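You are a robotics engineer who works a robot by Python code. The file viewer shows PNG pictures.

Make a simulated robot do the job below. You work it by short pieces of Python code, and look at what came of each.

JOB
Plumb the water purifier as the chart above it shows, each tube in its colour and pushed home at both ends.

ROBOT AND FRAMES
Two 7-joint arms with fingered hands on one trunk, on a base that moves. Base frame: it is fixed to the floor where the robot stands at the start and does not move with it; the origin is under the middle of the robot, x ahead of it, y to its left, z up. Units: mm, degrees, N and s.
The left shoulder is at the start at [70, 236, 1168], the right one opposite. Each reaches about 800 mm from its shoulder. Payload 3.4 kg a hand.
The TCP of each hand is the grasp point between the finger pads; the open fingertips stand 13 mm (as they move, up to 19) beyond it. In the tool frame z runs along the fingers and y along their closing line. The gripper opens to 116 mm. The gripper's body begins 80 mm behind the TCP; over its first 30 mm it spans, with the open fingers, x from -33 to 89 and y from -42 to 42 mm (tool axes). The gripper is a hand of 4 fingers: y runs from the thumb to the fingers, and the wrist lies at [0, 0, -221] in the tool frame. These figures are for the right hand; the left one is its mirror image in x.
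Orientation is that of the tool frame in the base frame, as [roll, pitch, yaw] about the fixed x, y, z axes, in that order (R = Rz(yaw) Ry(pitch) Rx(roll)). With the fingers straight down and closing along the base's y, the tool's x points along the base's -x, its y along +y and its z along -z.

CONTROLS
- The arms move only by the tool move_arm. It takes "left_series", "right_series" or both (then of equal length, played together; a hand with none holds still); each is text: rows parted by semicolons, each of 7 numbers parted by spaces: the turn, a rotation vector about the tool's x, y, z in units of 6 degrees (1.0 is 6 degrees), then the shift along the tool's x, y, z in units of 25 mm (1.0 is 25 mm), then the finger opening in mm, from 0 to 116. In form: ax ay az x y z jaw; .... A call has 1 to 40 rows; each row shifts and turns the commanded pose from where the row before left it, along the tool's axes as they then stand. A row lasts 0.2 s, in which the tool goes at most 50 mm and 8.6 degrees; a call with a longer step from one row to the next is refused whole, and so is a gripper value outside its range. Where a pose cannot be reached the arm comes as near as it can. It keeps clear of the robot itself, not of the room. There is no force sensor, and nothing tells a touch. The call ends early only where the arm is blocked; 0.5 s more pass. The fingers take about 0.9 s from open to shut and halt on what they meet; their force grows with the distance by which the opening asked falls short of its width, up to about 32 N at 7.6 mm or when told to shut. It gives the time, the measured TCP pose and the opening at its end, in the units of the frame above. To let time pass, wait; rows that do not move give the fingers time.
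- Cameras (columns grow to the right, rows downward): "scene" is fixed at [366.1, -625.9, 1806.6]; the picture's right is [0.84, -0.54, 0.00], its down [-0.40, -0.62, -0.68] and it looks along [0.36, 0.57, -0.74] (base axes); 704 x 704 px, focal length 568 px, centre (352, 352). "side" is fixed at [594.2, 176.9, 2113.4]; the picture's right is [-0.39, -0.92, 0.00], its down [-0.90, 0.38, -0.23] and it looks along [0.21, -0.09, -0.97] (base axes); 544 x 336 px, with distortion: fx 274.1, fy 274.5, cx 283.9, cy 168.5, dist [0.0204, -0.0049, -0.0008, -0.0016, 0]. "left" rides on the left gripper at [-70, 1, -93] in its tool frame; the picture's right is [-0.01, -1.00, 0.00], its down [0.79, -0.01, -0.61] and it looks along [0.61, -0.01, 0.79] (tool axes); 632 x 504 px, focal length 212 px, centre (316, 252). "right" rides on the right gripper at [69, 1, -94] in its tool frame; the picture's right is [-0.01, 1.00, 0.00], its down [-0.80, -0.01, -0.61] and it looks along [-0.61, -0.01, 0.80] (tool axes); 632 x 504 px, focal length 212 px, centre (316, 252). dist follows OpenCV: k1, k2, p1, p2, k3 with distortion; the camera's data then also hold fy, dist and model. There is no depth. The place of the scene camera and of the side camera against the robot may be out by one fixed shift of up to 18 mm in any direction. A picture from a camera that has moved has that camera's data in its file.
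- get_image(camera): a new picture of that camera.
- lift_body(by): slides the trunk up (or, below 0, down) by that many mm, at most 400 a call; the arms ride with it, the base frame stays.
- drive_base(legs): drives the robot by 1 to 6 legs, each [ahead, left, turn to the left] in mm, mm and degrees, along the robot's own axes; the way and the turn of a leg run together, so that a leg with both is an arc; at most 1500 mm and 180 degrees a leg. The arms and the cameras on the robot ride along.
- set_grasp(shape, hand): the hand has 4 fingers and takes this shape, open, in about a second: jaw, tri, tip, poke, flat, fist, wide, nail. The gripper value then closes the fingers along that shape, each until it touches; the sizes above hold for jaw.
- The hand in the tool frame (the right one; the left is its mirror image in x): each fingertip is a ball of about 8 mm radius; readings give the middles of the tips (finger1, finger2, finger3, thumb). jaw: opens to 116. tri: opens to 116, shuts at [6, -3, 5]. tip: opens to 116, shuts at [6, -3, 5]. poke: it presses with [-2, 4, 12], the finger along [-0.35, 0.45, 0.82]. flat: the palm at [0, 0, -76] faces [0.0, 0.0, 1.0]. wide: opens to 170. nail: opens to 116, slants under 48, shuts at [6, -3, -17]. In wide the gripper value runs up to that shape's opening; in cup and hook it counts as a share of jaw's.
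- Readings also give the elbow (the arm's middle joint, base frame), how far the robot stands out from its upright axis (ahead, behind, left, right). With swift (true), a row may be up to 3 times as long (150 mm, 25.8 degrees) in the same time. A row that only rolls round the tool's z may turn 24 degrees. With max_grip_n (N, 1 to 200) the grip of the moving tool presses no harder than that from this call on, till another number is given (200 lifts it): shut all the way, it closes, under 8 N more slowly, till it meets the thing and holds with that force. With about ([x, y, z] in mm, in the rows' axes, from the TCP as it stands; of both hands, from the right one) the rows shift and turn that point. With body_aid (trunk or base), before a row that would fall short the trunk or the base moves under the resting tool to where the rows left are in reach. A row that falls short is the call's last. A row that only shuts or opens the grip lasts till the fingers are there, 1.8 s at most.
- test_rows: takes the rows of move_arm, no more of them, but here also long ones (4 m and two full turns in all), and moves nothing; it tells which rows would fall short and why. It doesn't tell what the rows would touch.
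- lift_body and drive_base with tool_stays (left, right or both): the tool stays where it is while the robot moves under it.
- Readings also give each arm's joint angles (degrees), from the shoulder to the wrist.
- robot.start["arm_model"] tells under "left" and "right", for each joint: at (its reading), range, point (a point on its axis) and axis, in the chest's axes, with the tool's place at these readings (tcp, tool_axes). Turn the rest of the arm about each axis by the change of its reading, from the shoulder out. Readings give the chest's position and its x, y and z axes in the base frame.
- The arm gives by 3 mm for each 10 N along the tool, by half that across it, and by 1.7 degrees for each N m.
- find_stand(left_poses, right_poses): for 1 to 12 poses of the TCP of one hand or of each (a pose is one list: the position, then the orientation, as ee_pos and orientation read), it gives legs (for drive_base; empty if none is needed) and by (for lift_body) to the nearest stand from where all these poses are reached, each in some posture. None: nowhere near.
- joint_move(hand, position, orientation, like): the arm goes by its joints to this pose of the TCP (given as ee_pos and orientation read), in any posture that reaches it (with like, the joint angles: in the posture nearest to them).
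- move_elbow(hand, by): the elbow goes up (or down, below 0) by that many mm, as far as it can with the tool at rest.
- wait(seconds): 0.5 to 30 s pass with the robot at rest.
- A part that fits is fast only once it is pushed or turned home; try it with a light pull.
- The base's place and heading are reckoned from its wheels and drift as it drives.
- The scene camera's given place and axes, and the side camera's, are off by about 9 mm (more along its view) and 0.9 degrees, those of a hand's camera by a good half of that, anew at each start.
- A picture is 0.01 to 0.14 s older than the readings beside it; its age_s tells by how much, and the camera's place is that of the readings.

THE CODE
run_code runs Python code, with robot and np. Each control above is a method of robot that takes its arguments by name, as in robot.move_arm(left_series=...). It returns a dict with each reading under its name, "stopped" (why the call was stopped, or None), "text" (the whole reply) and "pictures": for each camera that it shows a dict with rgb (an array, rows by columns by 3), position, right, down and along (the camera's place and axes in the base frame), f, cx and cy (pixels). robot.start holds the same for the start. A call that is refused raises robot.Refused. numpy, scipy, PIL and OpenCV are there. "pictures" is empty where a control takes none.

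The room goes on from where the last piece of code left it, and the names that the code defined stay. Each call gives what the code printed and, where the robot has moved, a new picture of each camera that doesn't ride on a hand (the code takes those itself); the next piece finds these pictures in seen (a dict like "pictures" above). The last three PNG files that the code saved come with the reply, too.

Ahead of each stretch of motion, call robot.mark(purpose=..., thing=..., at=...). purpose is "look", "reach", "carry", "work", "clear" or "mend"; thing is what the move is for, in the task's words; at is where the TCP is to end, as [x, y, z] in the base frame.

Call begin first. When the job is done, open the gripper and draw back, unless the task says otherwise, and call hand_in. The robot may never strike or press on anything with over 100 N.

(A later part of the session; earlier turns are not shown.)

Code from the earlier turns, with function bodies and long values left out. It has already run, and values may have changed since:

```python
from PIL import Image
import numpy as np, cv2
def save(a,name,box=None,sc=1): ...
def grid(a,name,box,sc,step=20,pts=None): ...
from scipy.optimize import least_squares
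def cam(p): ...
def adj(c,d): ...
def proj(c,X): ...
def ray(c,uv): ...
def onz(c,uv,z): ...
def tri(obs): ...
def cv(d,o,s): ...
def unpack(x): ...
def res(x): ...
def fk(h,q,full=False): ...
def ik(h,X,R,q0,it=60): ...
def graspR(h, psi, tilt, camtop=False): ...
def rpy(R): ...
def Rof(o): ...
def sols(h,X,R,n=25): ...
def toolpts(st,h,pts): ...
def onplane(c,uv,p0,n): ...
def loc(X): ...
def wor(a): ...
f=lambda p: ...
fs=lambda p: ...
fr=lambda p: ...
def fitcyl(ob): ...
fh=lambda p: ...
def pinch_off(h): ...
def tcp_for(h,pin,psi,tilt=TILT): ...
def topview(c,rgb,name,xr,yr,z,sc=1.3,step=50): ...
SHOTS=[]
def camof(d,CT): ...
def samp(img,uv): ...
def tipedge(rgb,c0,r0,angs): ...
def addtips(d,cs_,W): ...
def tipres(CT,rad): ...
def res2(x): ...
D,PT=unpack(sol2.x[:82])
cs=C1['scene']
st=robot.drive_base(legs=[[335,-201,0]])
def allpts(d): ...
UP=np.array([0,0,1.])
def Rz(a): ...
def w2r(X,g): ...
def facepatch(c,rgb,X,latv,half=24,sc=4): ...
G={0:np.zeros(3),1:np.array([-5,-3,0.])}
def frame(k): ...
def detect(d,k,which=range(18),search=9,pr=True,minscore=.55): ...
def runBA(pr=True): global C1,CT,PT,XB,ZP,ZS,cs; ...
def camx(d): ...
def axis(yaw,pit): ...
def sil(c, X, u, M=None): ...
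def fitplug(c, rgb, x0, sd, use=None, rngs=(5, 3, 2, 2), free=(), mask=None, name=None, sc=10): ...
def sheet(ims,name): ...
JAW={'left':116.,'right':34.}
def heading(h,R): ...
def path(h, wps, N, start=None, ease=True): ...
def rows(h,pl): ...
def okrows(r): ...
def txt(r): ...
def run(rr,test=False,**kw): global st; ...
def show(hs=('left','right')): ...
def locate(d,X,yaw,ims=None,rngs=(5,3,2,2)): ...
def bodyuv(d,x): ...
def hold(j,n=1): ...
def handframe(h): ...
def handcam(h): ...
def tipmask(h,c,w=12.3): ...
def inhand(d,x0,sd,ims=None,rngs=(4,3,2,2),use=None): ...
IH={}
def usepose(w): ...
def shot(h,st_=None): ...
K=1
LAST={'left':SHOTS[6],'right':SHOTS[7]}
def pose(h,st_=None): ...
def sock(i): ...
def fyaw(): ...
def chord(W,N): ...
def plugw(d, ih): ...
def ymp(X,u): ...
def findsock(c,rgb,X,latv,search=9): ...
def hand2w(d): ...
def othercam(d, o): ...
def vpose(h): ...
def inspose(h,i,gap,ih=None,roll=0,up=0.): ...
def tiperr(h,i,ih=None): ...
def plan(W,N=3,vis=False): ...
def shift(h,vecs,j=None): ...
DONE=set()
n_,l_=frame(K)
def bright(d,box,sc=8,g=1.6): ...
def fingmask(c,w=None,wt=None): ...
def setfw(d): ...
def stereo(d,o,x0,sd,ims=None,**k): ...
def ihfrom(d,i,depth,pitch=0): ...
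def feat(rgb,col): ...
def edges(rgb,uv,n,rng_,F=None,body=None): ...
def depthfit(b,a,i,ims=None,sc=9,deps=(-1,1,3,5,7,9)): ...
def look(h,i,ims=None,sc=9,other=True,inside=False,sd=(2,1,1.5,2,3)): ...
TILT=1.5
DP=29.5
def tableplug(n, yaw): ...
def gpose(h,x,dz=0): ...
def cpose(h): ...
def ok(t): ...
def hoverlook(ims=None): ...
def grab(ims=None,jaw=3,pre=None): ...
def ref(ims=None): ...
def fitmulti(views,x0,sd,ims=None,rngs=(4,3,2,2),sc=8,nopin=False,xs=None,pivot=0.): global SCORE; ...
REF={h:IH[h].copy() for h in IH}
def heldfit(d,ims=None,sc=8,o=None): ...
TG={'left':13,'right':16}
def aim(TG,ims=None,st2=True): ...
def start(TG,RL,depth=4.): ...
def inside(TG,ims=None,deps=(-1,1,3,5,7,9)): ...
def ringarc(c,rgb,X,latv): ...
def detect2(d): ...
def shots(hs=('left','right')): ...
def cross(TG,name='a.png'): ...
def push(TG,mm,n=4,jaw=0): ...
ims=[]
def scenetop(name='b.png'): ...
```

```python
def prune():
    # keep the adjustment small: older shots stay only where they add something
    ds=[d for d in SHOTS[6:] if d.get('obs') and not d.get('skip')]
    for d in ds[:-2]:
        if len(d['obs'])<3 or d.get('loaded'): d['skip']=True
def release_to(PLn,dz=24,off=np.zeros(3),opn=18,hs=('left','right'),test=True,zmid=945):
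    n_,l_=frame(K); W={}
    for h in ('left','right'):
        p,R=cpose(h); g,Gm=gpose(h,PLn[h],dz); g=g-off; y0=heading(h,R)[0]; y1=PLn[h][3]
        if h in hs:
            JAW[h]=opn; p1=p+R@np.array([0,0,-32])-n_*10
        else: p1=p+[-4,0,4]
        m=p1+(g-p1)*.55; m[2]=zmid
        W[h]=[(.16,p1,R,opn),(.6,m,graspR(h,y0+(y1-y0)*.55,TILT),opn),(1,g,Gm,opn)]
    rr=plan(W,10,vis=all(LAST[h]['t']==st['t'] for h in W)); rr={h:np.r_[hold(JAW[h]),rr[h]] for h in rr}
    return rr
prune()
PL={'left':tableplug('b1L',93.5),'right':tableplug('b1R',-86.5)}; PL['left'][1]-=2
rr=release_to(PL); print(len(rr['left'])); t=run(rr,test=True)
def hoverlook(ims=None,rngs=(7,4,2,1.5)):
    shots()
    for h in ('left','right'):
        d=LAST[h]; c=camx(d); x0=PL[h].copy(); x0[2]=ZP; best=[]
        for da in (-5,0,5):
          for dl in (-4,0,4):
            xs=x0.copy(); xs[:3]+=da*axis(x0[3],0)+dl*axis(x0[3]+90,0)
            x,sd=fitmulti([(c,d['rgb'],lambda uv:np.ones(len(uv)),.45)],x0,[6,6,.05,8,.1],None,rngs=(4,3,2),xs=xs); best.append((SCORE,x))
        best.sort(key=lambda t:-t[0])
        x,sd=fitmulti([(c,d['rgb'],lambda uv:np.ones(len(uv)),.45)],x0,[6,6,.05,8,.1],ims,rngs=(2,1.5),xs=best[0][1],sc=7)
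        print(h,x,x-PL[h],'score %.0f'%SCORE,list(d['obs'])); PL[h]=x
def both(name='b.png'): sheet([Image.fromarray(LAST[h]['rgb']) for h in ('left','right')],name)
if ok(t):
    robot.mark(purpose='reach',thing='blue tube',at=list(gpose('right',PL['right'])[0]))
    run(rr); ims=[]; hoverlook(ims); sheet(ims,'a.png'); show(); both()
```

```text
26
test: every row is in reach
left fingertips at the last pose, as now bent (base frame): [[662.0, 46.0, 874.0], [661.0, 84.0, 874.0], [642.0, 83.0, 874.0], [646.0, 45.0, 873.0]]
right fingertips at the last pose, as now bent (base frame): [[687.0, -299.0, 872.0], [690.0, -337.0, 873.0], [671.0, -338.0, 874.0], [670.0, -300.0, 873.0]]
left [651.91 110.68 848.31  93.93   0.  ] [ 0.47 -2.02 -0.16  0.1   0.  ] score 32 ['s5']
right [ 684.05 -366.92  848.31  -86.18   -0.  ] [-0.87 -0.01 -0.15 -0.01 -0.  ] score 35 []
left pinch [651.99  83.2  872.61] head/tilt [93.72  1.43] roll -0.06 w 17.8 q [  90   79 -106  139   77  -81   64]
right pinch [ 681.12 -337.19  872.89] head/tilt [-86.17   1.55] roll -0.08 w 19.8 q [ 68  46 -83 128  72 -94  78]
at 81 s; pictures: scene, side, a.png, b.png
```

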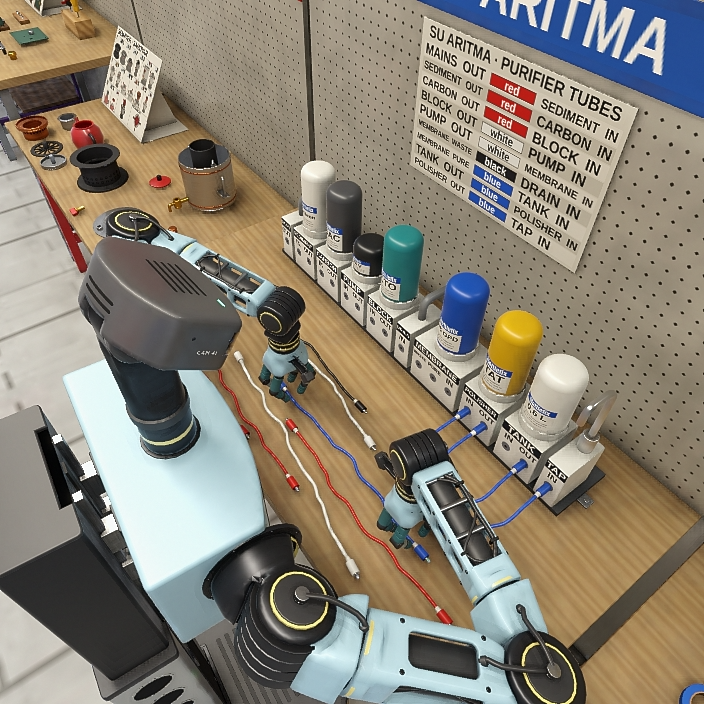

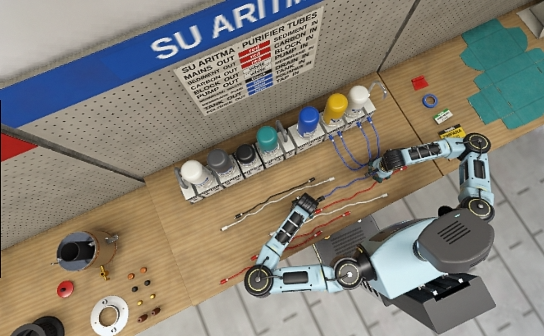

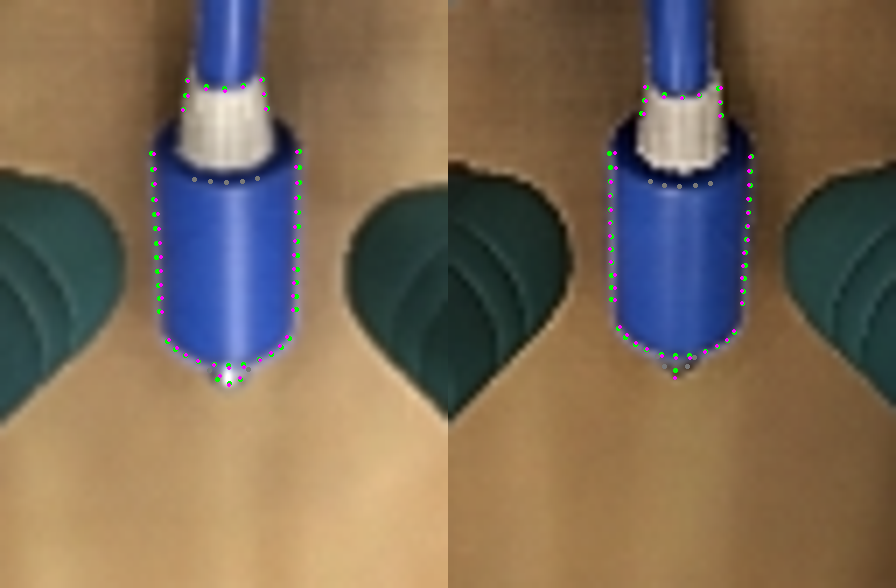

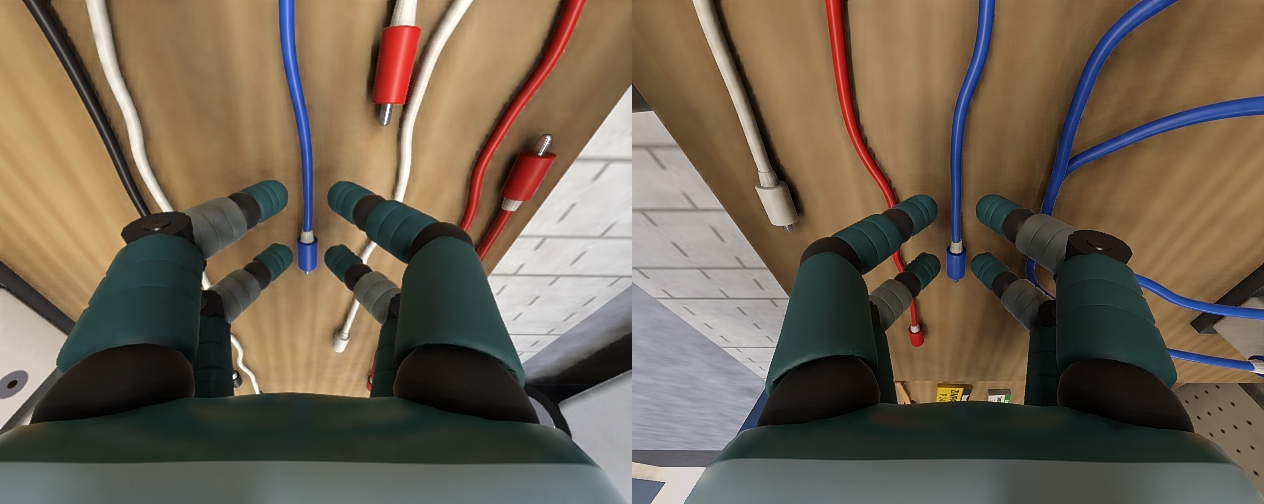

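```python
def expect(h):
    r=REF[h]; neck=r[:3]-DP*axis(r[3],r[4]); return np.r_[neck+DP*axis(r[3],-4)+[0,0,-.3],r[3],-4]
def carryW(ends,zmid=1000,fr=.62):
    W={}; P0={h:pose(h) for h in ends}; cen=(P0['left'][0]+P0['right'][0])/2
    for h,(e,E) in ends.items():
        p,R=P0[h]; y0=heading(h,R)[0]; y1=heading(h,E)[0]; inw=(cen-p)*[1,1,0]; inw/=np.linalg.norm(inw)
        p1=p+UP*58+inw*5+(e-p)*[1,1,0]*.03; m=p+(e-p)*.62; m[2]=zmid
        W[h]=[(.16,p1,graspR(h,y0+(y1-y0)*.06,TILT),JAW[h]),(fr,m,graspR(h,y0+(y1-y0)*.64,TILT+2),JAW[h]),(1,e,E,JAW[h])]
    return W
ims=[]; grab(ims); REF={h:IH[h].copy() for h in IH}
good=all(abs(REF[h][0]-DP)<2 and abs(REF[h][1])<2.5 and abs(REF[h][3])<6 for h in REF)
TG={'left':11,'right':15}; RL={'left':0,'right':0}
W=carryW({h:inspose(h,TG[h],18,expect(h),RL[h]) for h in TG})
rr=plan(W,12); N=len(rr['left']); print(N,chord(W,N)); t=run(rr,test=True)
if ok(t) and good:
    robot.mark(purpose='carry',thing='blue tube',at=list(W['right'][-1][1]))
    run(rr); shots(); ims=[]; aim(TG,ims); show(); both()
sheet(ims,'a.png')
```

```text
left ih [29.35  0.66 -0.94  1.42 -0.03] score 21 pinch [653.77  80.78 849.  ] tips [ 7.9  9.1 -9.2 -9. ] [2.8 3.8 3.8 3.1]
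right ih [28.13 -1.29 -0.63 -3.26  0.03] score 22 pinch [ 683.06 -338.49  848.77] tips [ 7.7  8.6 -9.6 -8.3] [2.5 4.  4.1 3.3]
23 [344. 343. 341. 338. 334. 329. 322. 313. 303. 291. 280. 269. 260. 252. 245. 238. 233. 227. 223. 218. 215. 211. 209. 207.]
test: every row is in reach
left fingertips at the last pose, as now bent (base frame): [[815.0, -100.0, 901.0], [853.0, -100.0, 904.0], [852.0, -82.0, 904.0], [814.0, -83.0, 901.0]]
right fingertips at the last pose, as now bent (base frame): [[828.0, -291.0, 901.0], [865.0, -286.0, 904.0], [867.0, -305.0, 904.0], [830.0, -308.0, 900.0]]
left ih [29.49  1.47 -3.41  1.16 -3.96] [30.1   1.46 -3.74  1.3  -3.76] score 21/37 tip [-16.13   1.38   0.88  -0.08   0.33] socks ['s7', 's8', 's11', 's15', 's12'] tips [  8.5  10.2 -11.2  -9.4]
right ih [28.15 -1.17 -4.25 -1.18 -6.61] [28.85 -1.18 -4.81 -1.65 -6.85] score 21/41 tip [-17.22   0.21  -1.76   1.33  -2.92] socks ['s10', 's11', 's12', 's15'] tips [ 7.7  8.6 -9.6 -8.3]
left pinch [853.47 -90.74 902.42] head/tilt [2.4  5.54] roll 0.15 w 2.1 q [  92   32 -100   96   86  -78  -23]
right pinch [ 867.12 -294.55  902.79] head/tilt [6.87 5.51] roll -0.60 w 5.9 q [ 79  32 -83  93  75 -88 -36]
at 89 s; pictures: scene, side, b.png, a.png
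```

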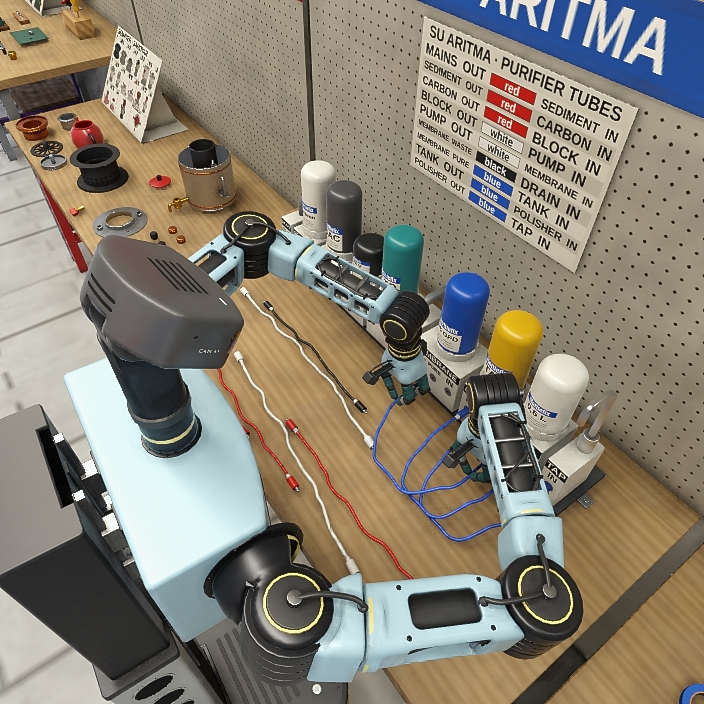

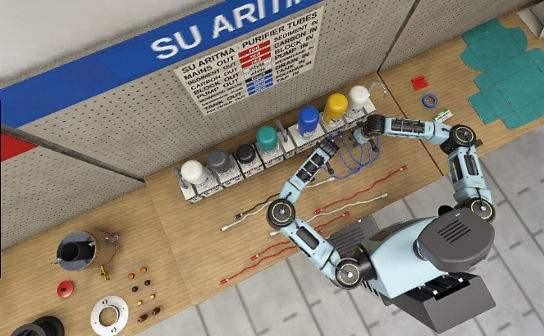

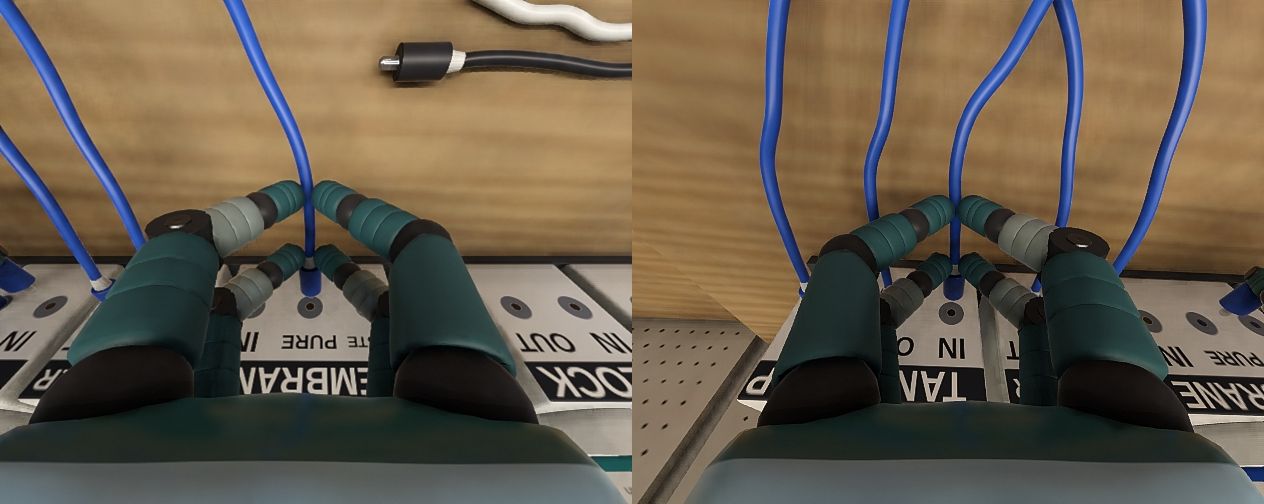

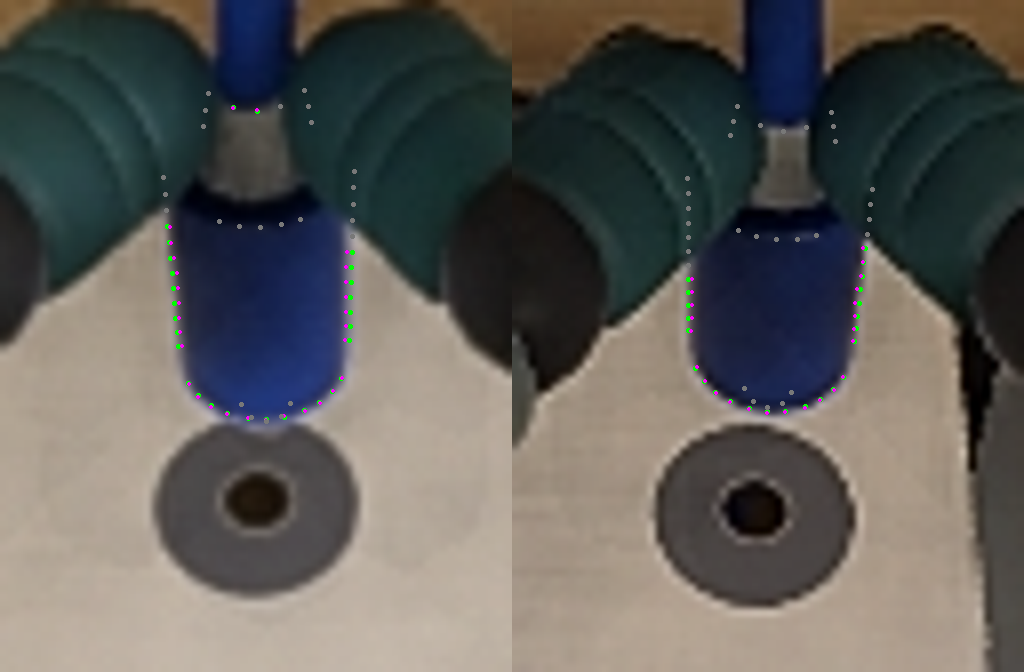

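```python
robot.mark(purpose='work',thing='blue tube into MEMBRANE PURE and TANK IN',at=list(sock(15)-n_*48))
start(TG,RL,5); ims=[]; e=inside(TG,ims); sheet(ims,'b.png'); cross(TG)
for h in TG: LAST[h]['loaded']=True
```

```text
left ih [24.45  2.85 -3.71  1.87 -3.18] score 7 tip [-0.44  0.99 -0.19  0.51  0.69] pinch to face 34.1 tips [ 8.5 10.2 -9.6 -9.4] pitch -0.0021
right ih [30.37 -0.9  -6.62 -0.18 -4.89] score 17 tip [ 4.93  0.52 -0.72  1.75  2.  ] pinch to face 35.0 tips [ 7.7  8.6 -9.6 -8.3] pitch -0.0021
left [ 24.28   2.27 -10.09   3.32 -17.56] [0.22 0.15 0.22 1.1  1.96] [ -0.45   0.7   -8.82   1.99 -13.68] 15 ['s7', 's8', 's11', 's15']
right [28.63 -1.09 -5.37 -1.77 -6.64] [0.15 0.16 0.18 1.21 1.04] [3.06 0.02 0.04 0.16 0.24] 31 ['s12', 's11', 's15']
at 91 s; pictures: scene, side, b.png, t.png, a.png
```

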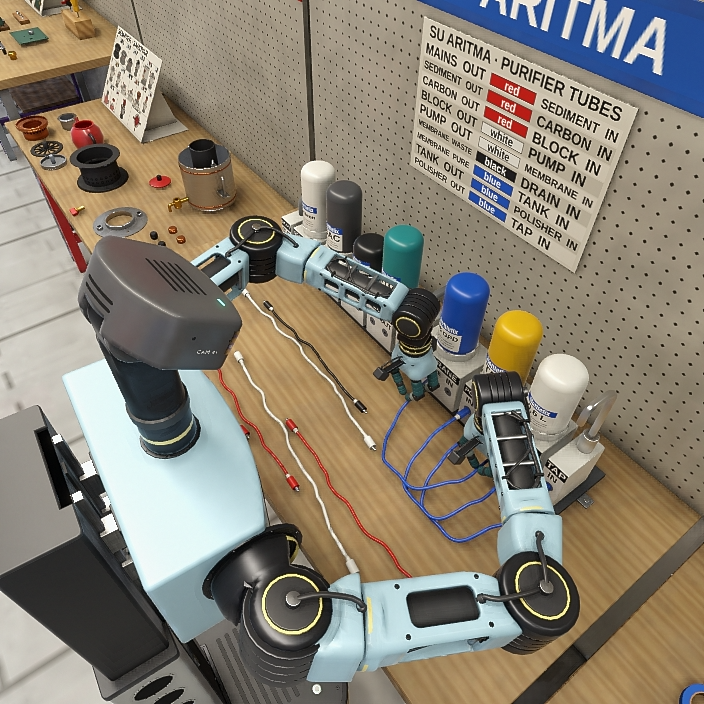

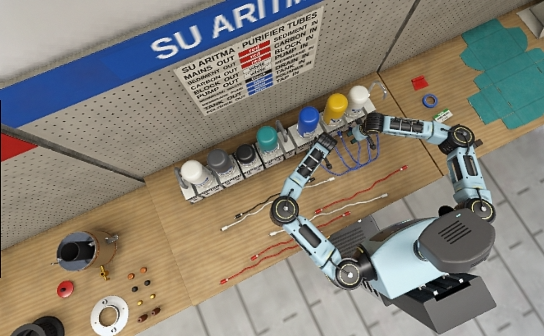

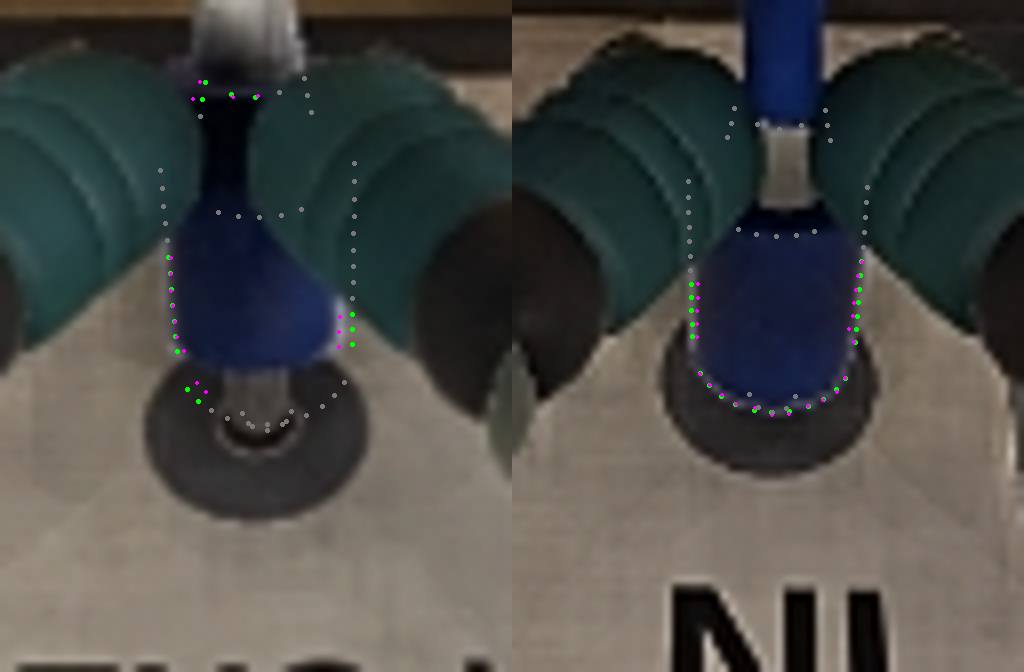

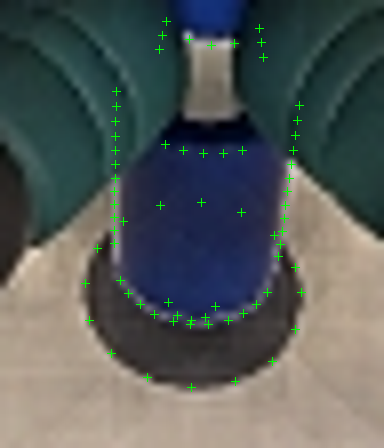

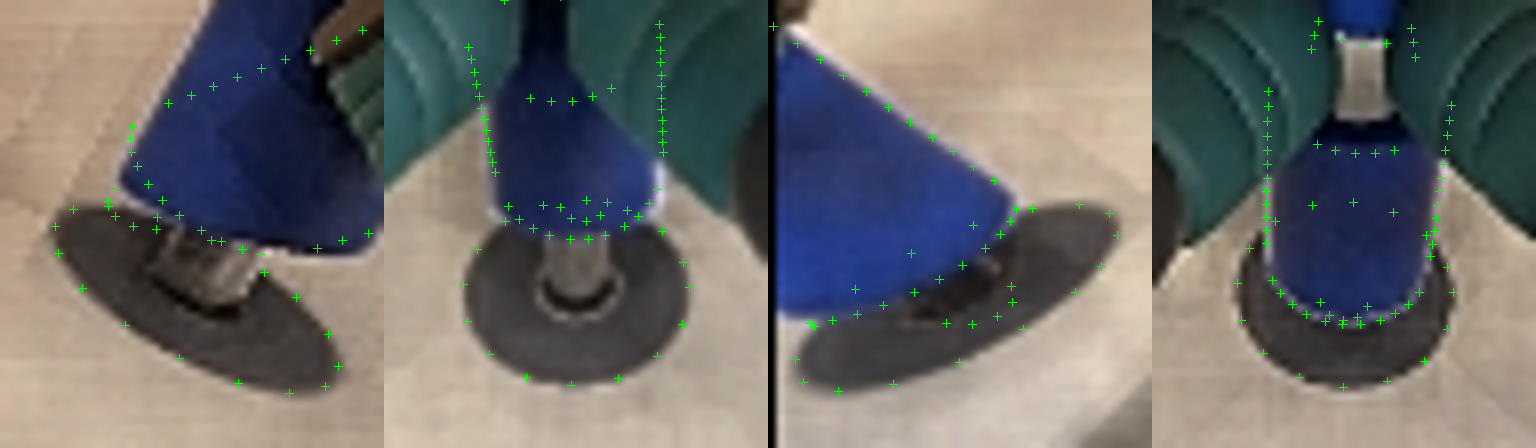

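```python
grid(LAST['left']['rgb'],'a.png',(240,120,380,340),5)
grid(np.clip(LAST['right']['rgb']*1.3,0,255).astype(np.uint8),'b.png',(522,200,632,350),7)
d=LAST['left'];o=LAST['right']; best=[]
p,Rw=hand2w(d)
for pit in (15,22,30,38):
  for dp in (0,2):
    x0=ihfrom(d,11,dp,pit); x,_=stereo(d,o,x0,[3,2,3,8,12],None,rngs=(4,3,2,1.5)); best.append((SCORE,x)); print(pit,dp,x,'%.0f'%SCORE,tiperr('left',11,x))
best.sort(key=lambda t:-t[0]); x=best[0][1]; print('neck',x[:3]-29*axis(x[3],x[4]),d['tips'])
```

```text
15 0 [25.65  2.35 -7.44  3.07 19.6 ] 41 [ 0.25  0.64 -0.37  1.44 23.48]
15 2 [25.67  2.34 -7.45  3.05 19.51] 41 [ 0.28  0.63 -0.38  1.42 23.39]
22 0 [25.67  2.34 -7.41  3.02 19.75] 41 [ 0.26  0.62 -0.31  1.4  23.62]
22 2 [25.67  2.34 -7.42  3.05 19.73] 41 [ 0.27  0.63 -0.32  1.43 23.6 ]
30 0 [25.67  2.35 -7.42  3.06 19.74] 41 [ 0.26  0.64 -0.32  1.43 23.61]
30 2 [25.67  2.34 -7.45  3.04 19.55] 41 [ 0.28  0.63 -0.38  1.42 23.42]
38 0 [25.66  2.34 -7.45  3.03 19.56] 41 [ 0.27  0.63 -0.37  1.41 23.44]
38 2 [25.68  2.34 -7.44  3.04 19.58] 41 [ 0.28  0.63 -0.37  1.41 23.45]
neck [ -1.63   0.89 -17.16] [[-19.2   8.5   4.2]
 [ 19.2  10.2   5.4]
 [ 19.   -9.6   3.6]
 [-18.8  -9.4   5.2]]
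at 91 s; pictures: a.png, b.png
```

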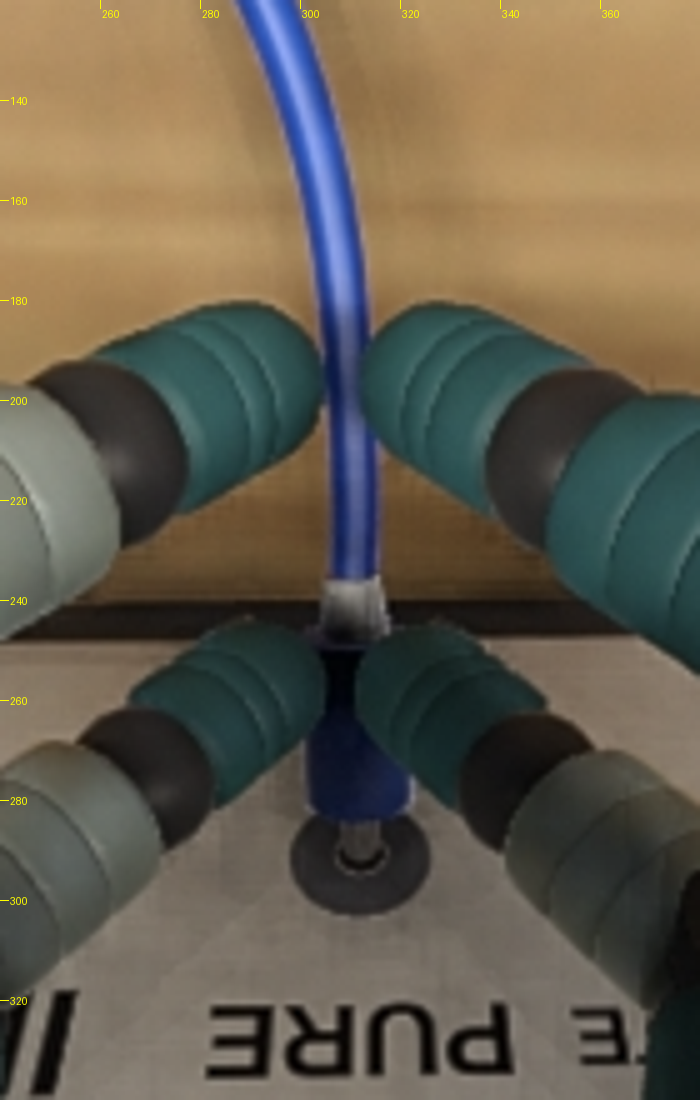

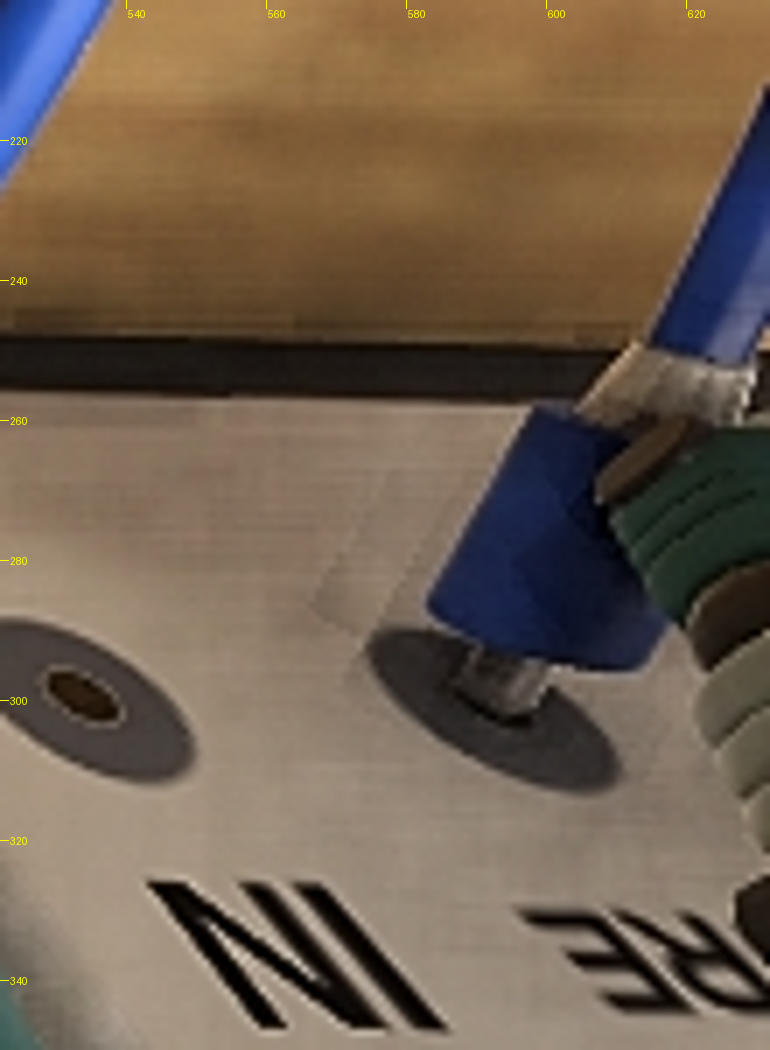

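```python
x=best[0][1]; p,Rw=hand2w(LAST['left']); Xw=p+Rw@x[:3]; uw=Rw@axis(x[3],x[4]); xw=ymp(Xw,uw); print(xw)
Rn=graspR('left',xw[3],xw[4]-1); pn=Xw-uw*30+Rn@np.array([0,0,1.5])
robot.mark(purpose='mend',thing='blue tube into MEMBRANE PURE',at=list(pn))
JAW['left']=20
rr=plan({'left':[(1,pn,Rn,20)]},6,vis=True); rr={'left':np.r_[hold(20),rr['left']]}
if ok(run(rr,test=True)):
    run(rr); shots(); d=LAST['left']; p,Rw=hand2w(d); ims=[]
    x,_=stereo(d,LAST['right'],ymp(Rw.T@(Xw-p),Rw.T@uw),[2,2,2,5,6],ims,rngs=(4,3,2,1.5)); print(x,SCORE,tiperr('left',11,x),'neck',x[:3]-29.5*axis(x[3],x[4]))
    sheet(ims+[bright(d,(255,140,365,310),4,1.1)],'a.png')
```

```text
[900.61 -87.83 896.67   5.32  23.44]
test: every row is in reach
left fingertips at the last pose, as now bent (base frame): [[839.0, -102.0, 869.0], [874.0, -100.0, 883.0], [872.0, -81.0, 884.0], [837.0, -83.0, 869.0]]
[30.22 -1.33  2.74 -0.62  5.88] 47.704736763806 [ 0.11  0.2   0.74  0.96 26.89] neck [ 0.87 -1.01 -0.28]
at 94 s; pictures: scene, side, a.png
```

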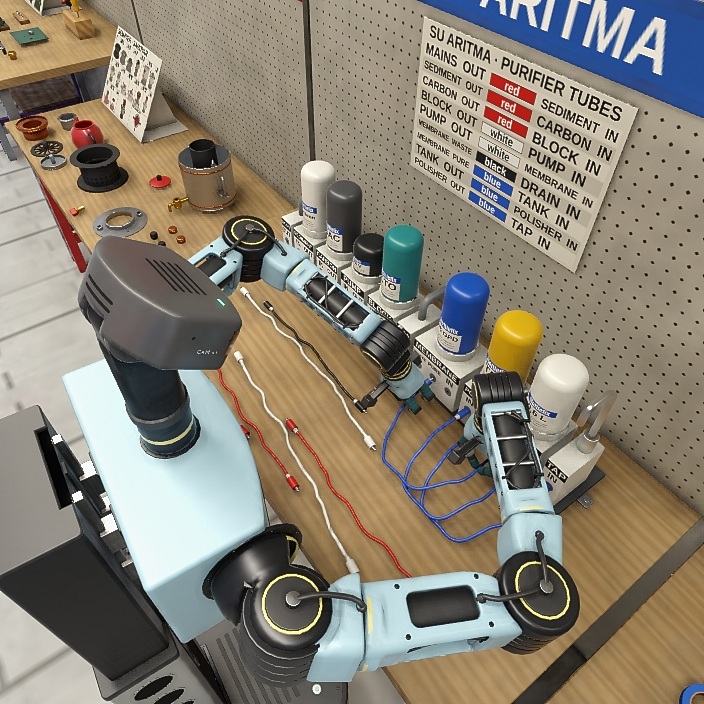

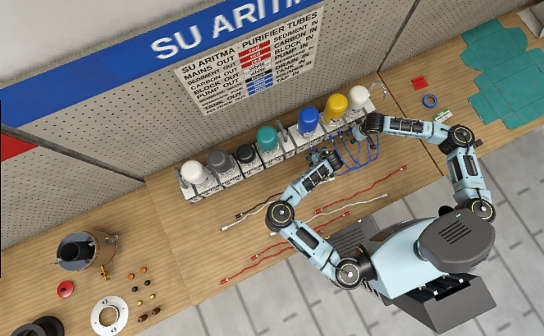

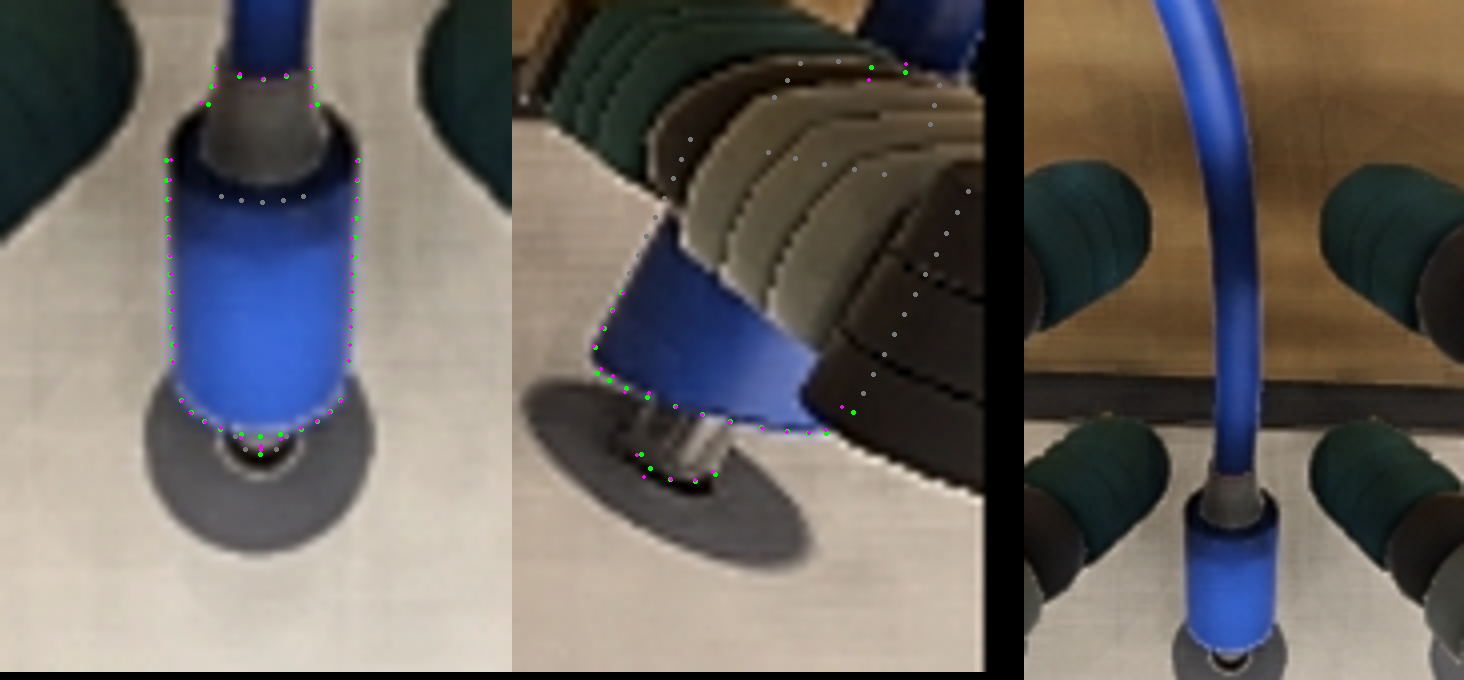

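```python
d0=Rw@np.array([.6,-1,-1.3])
IH['left']=np.r_[x[:3]-[.6,-1,-1.3],0,1.]; IH['left'][:3]=np.array([.3,0,1.0])+29.5*axis(0,1); REF['left']=IH['left'].copy()
pv,Rv=vpose('left'); pv=pv+d0
pe,Re=inspose('left',11,6); JAW['left']=0
r2=rows('left',path('left',[(.25,pv-n_*4+UP*2,Rv,0),(1,pe,Re,0)],8,start=(pv,Rv)))
run({'left':np.r_[shift('left',[d0],16),hold(0),r2]})
DONE.discard(11); shots(); ims=[]
d=LAST['left']; x,_=heldfit(d,None); x,_=stereo(d,LAST['right'],REF['left'],[1.5,1,2,5,12],ims,rngs=(3,2,1.5),pivot=DP,xs=x); IH['left']=x
print(x,SCORE,tiperr('left',11),'neck',x[:3]-29.5*axis(x[3],x[4]),d['tips']); sheet(ims+[bright(d,(255,140,365,310),4,1.1)],'a.png')
```

```text
[29.43  1.97  4.37  2.34  2.72] 32.598255874196084 [-6.22  1.68  2.45  2.41  1.69] neck [-0.01  0.77  2.97] [[-18.2   9.2   5.5]
 [ 19.5   7.7   3.9]
 [ 19.3 -10.2   4.9]
 [-19.1 -10.3   6.1]]
at 97 s; pictures: scene, side, a.png
```

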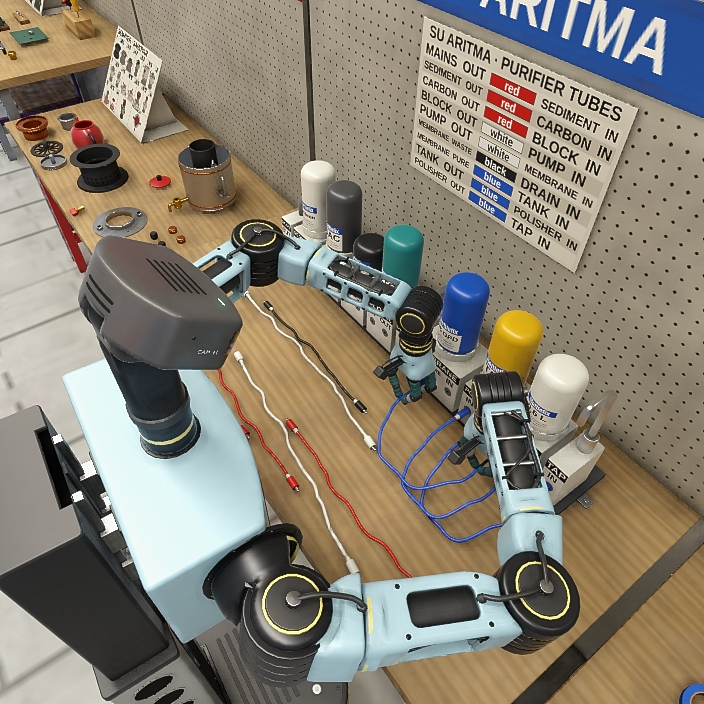

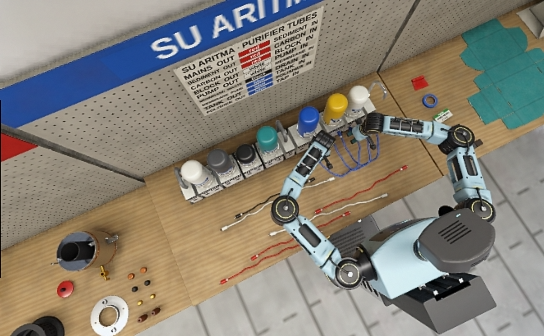

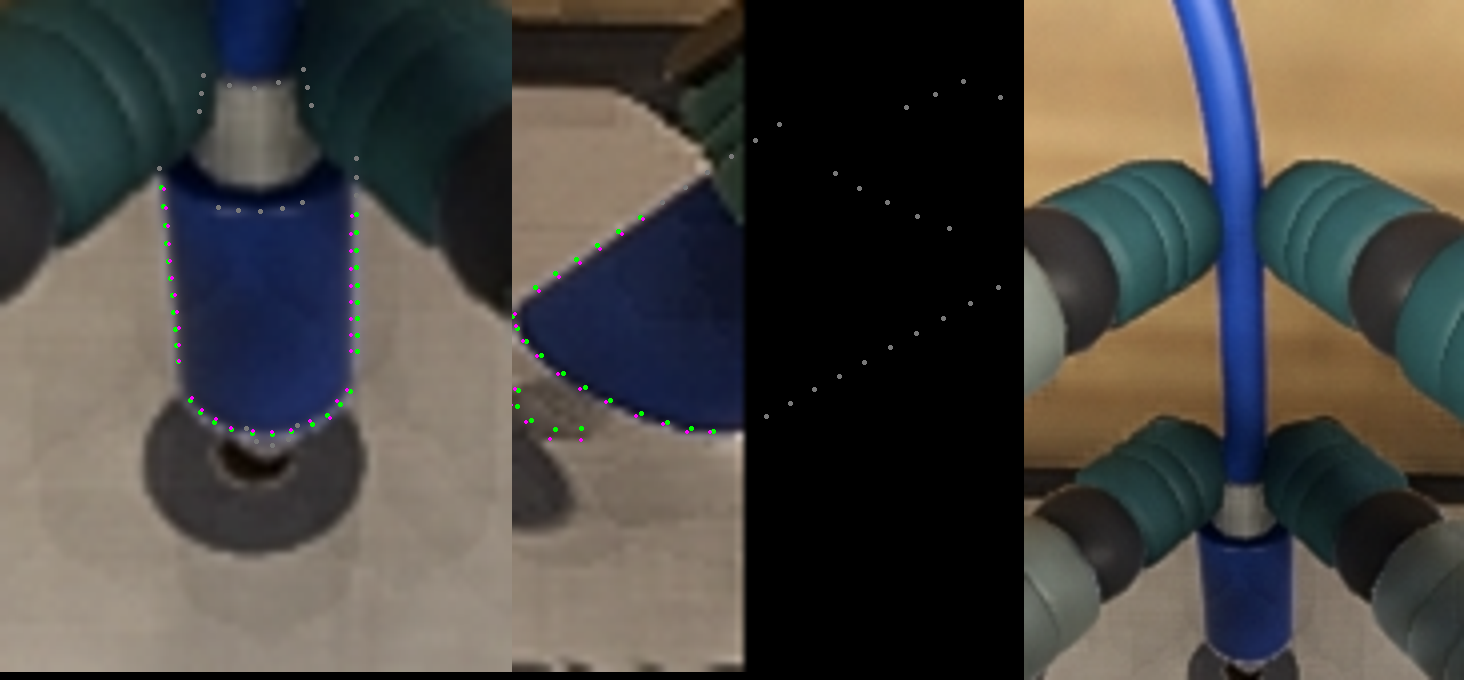

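```python
REF['left']=IH['left'].copy()
robot.mark(purpose='work',thing='blue tube into MEMBRANE PURE and TANK IN',at=list(sock(11)-n_*48))
start({'left':11},RL,4); ims=[]; e=inside(TG,ims); sheet(ims,'b.png'); cross(TG)
for h in TG: LAST[h]['loaded']=True
```

```text
left ih [29.7   2.39  3.87  2.65  6.46] score 24 tip [ 2.14  0.31 -0.12  0.15  3.47] pinch to face 36.8 tips [  9.5   7.7 -10.2 -10.3] pitch -0.0015
right ih [30.29 -0.93 -7.04 -0.5  -4.4 ] score 17 tip [ 4.98  0.37 -0.59  1.42  2.56] pinch to face 34.9 tips [ 7.4  9.2 -9.6 -8.3] pitch -0.0015
left [29.18  2.63  4.32  3.25  2.49] [0.16 0.14 0.23 0.71 1.7 ] [ 1.67  0.68 -0.26  0.79 -0.5 ] 32 ['s7', 's8', 's11']
right [28.27 -0.73 -5.81 -1.02 -6.28] [0.16 0.16 0.16 1.26 0.88] [2.82 0.42 0.09 0.9  0.67] 29 ['s12', 's11', 's15']
at 99 s; pictures: scene, side, b.png, t.png, a.png
```

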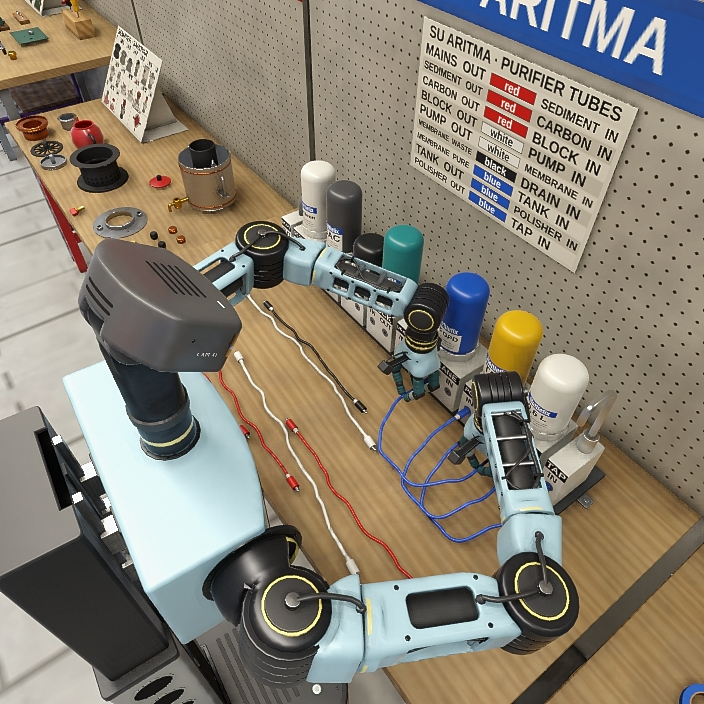

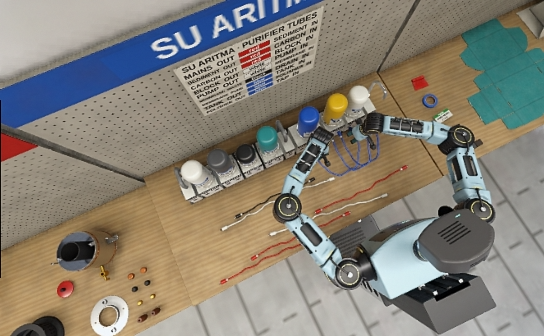

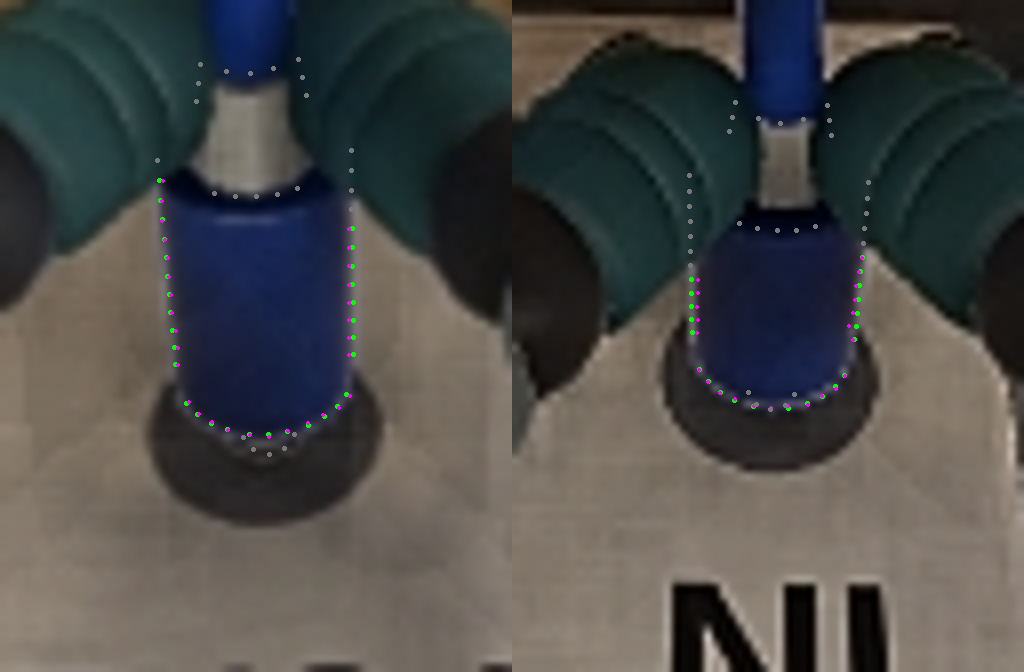

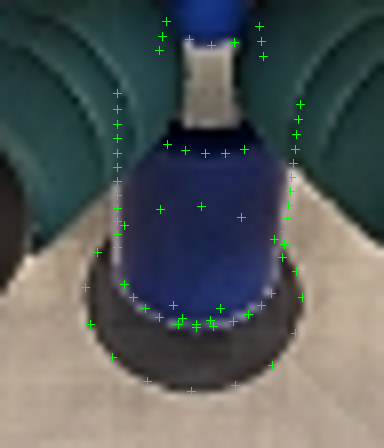

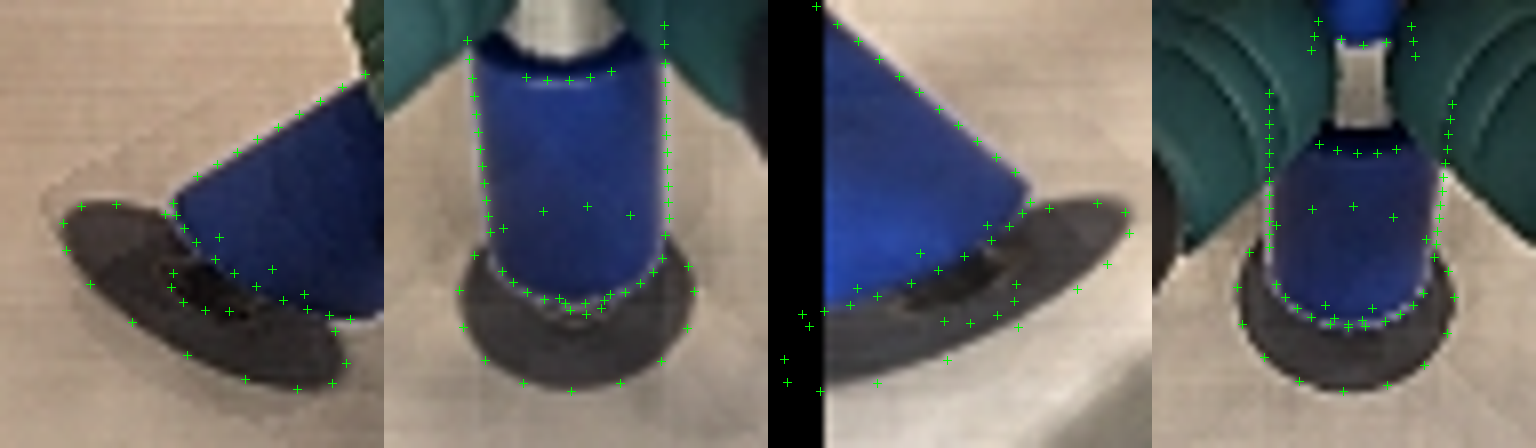

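```python
def push(TG,mm,n=4,jaw=0):
    n_,l_=frame(K)
    if not isinstance(mm,dict): mm={h:mm for h in TG}
    pre=[hold(jaw)] if any(JAW[h]!=jaw for h in TG) else []
    run({h:np.concatenate(pre+[shift(h,[n_*mm[h]/n]*n+[n_*0],jaw)]) for h in TG})
def inside2(TG,ims=None,deps=(1,3,5,7,9)):
    e=inside(TG,ims,deps)
    for h in TG: LAST[h]['loaded']=True
    return e
push(TG,{'left':12.5,'right':11.5}); ims=[]; e=inside2(TG,ims)
if all(v[0]>8 for v in e.values()):
    push(TG,-9.5,3); e=inside2(TG,ims,deps=(5,7,9))
sheet([i.resize((384,504)) for i in ims],'a.png'); sc_=scenetop()
```

```text
left ih [29.2   2.82  3.87  3.54  6.  ] score 22 tip [ 9.47  0.61 -0.1   1.04  2.93] pinch to face 29.0 tips [  9.5   7.7 -10.2 -10.3] pitch 0.0022
right ih [26.29 -1.08 -6.54 -0.27 -7.43] score 14 tip [ 7.69  0.49  0.14  1.61 -0.49] pinch to face 28.2 tips [  8.5   9.2 -10.   -8.3] pitch 0.0022
at 101 s; pictures: scene, side, a.png, b.png
```

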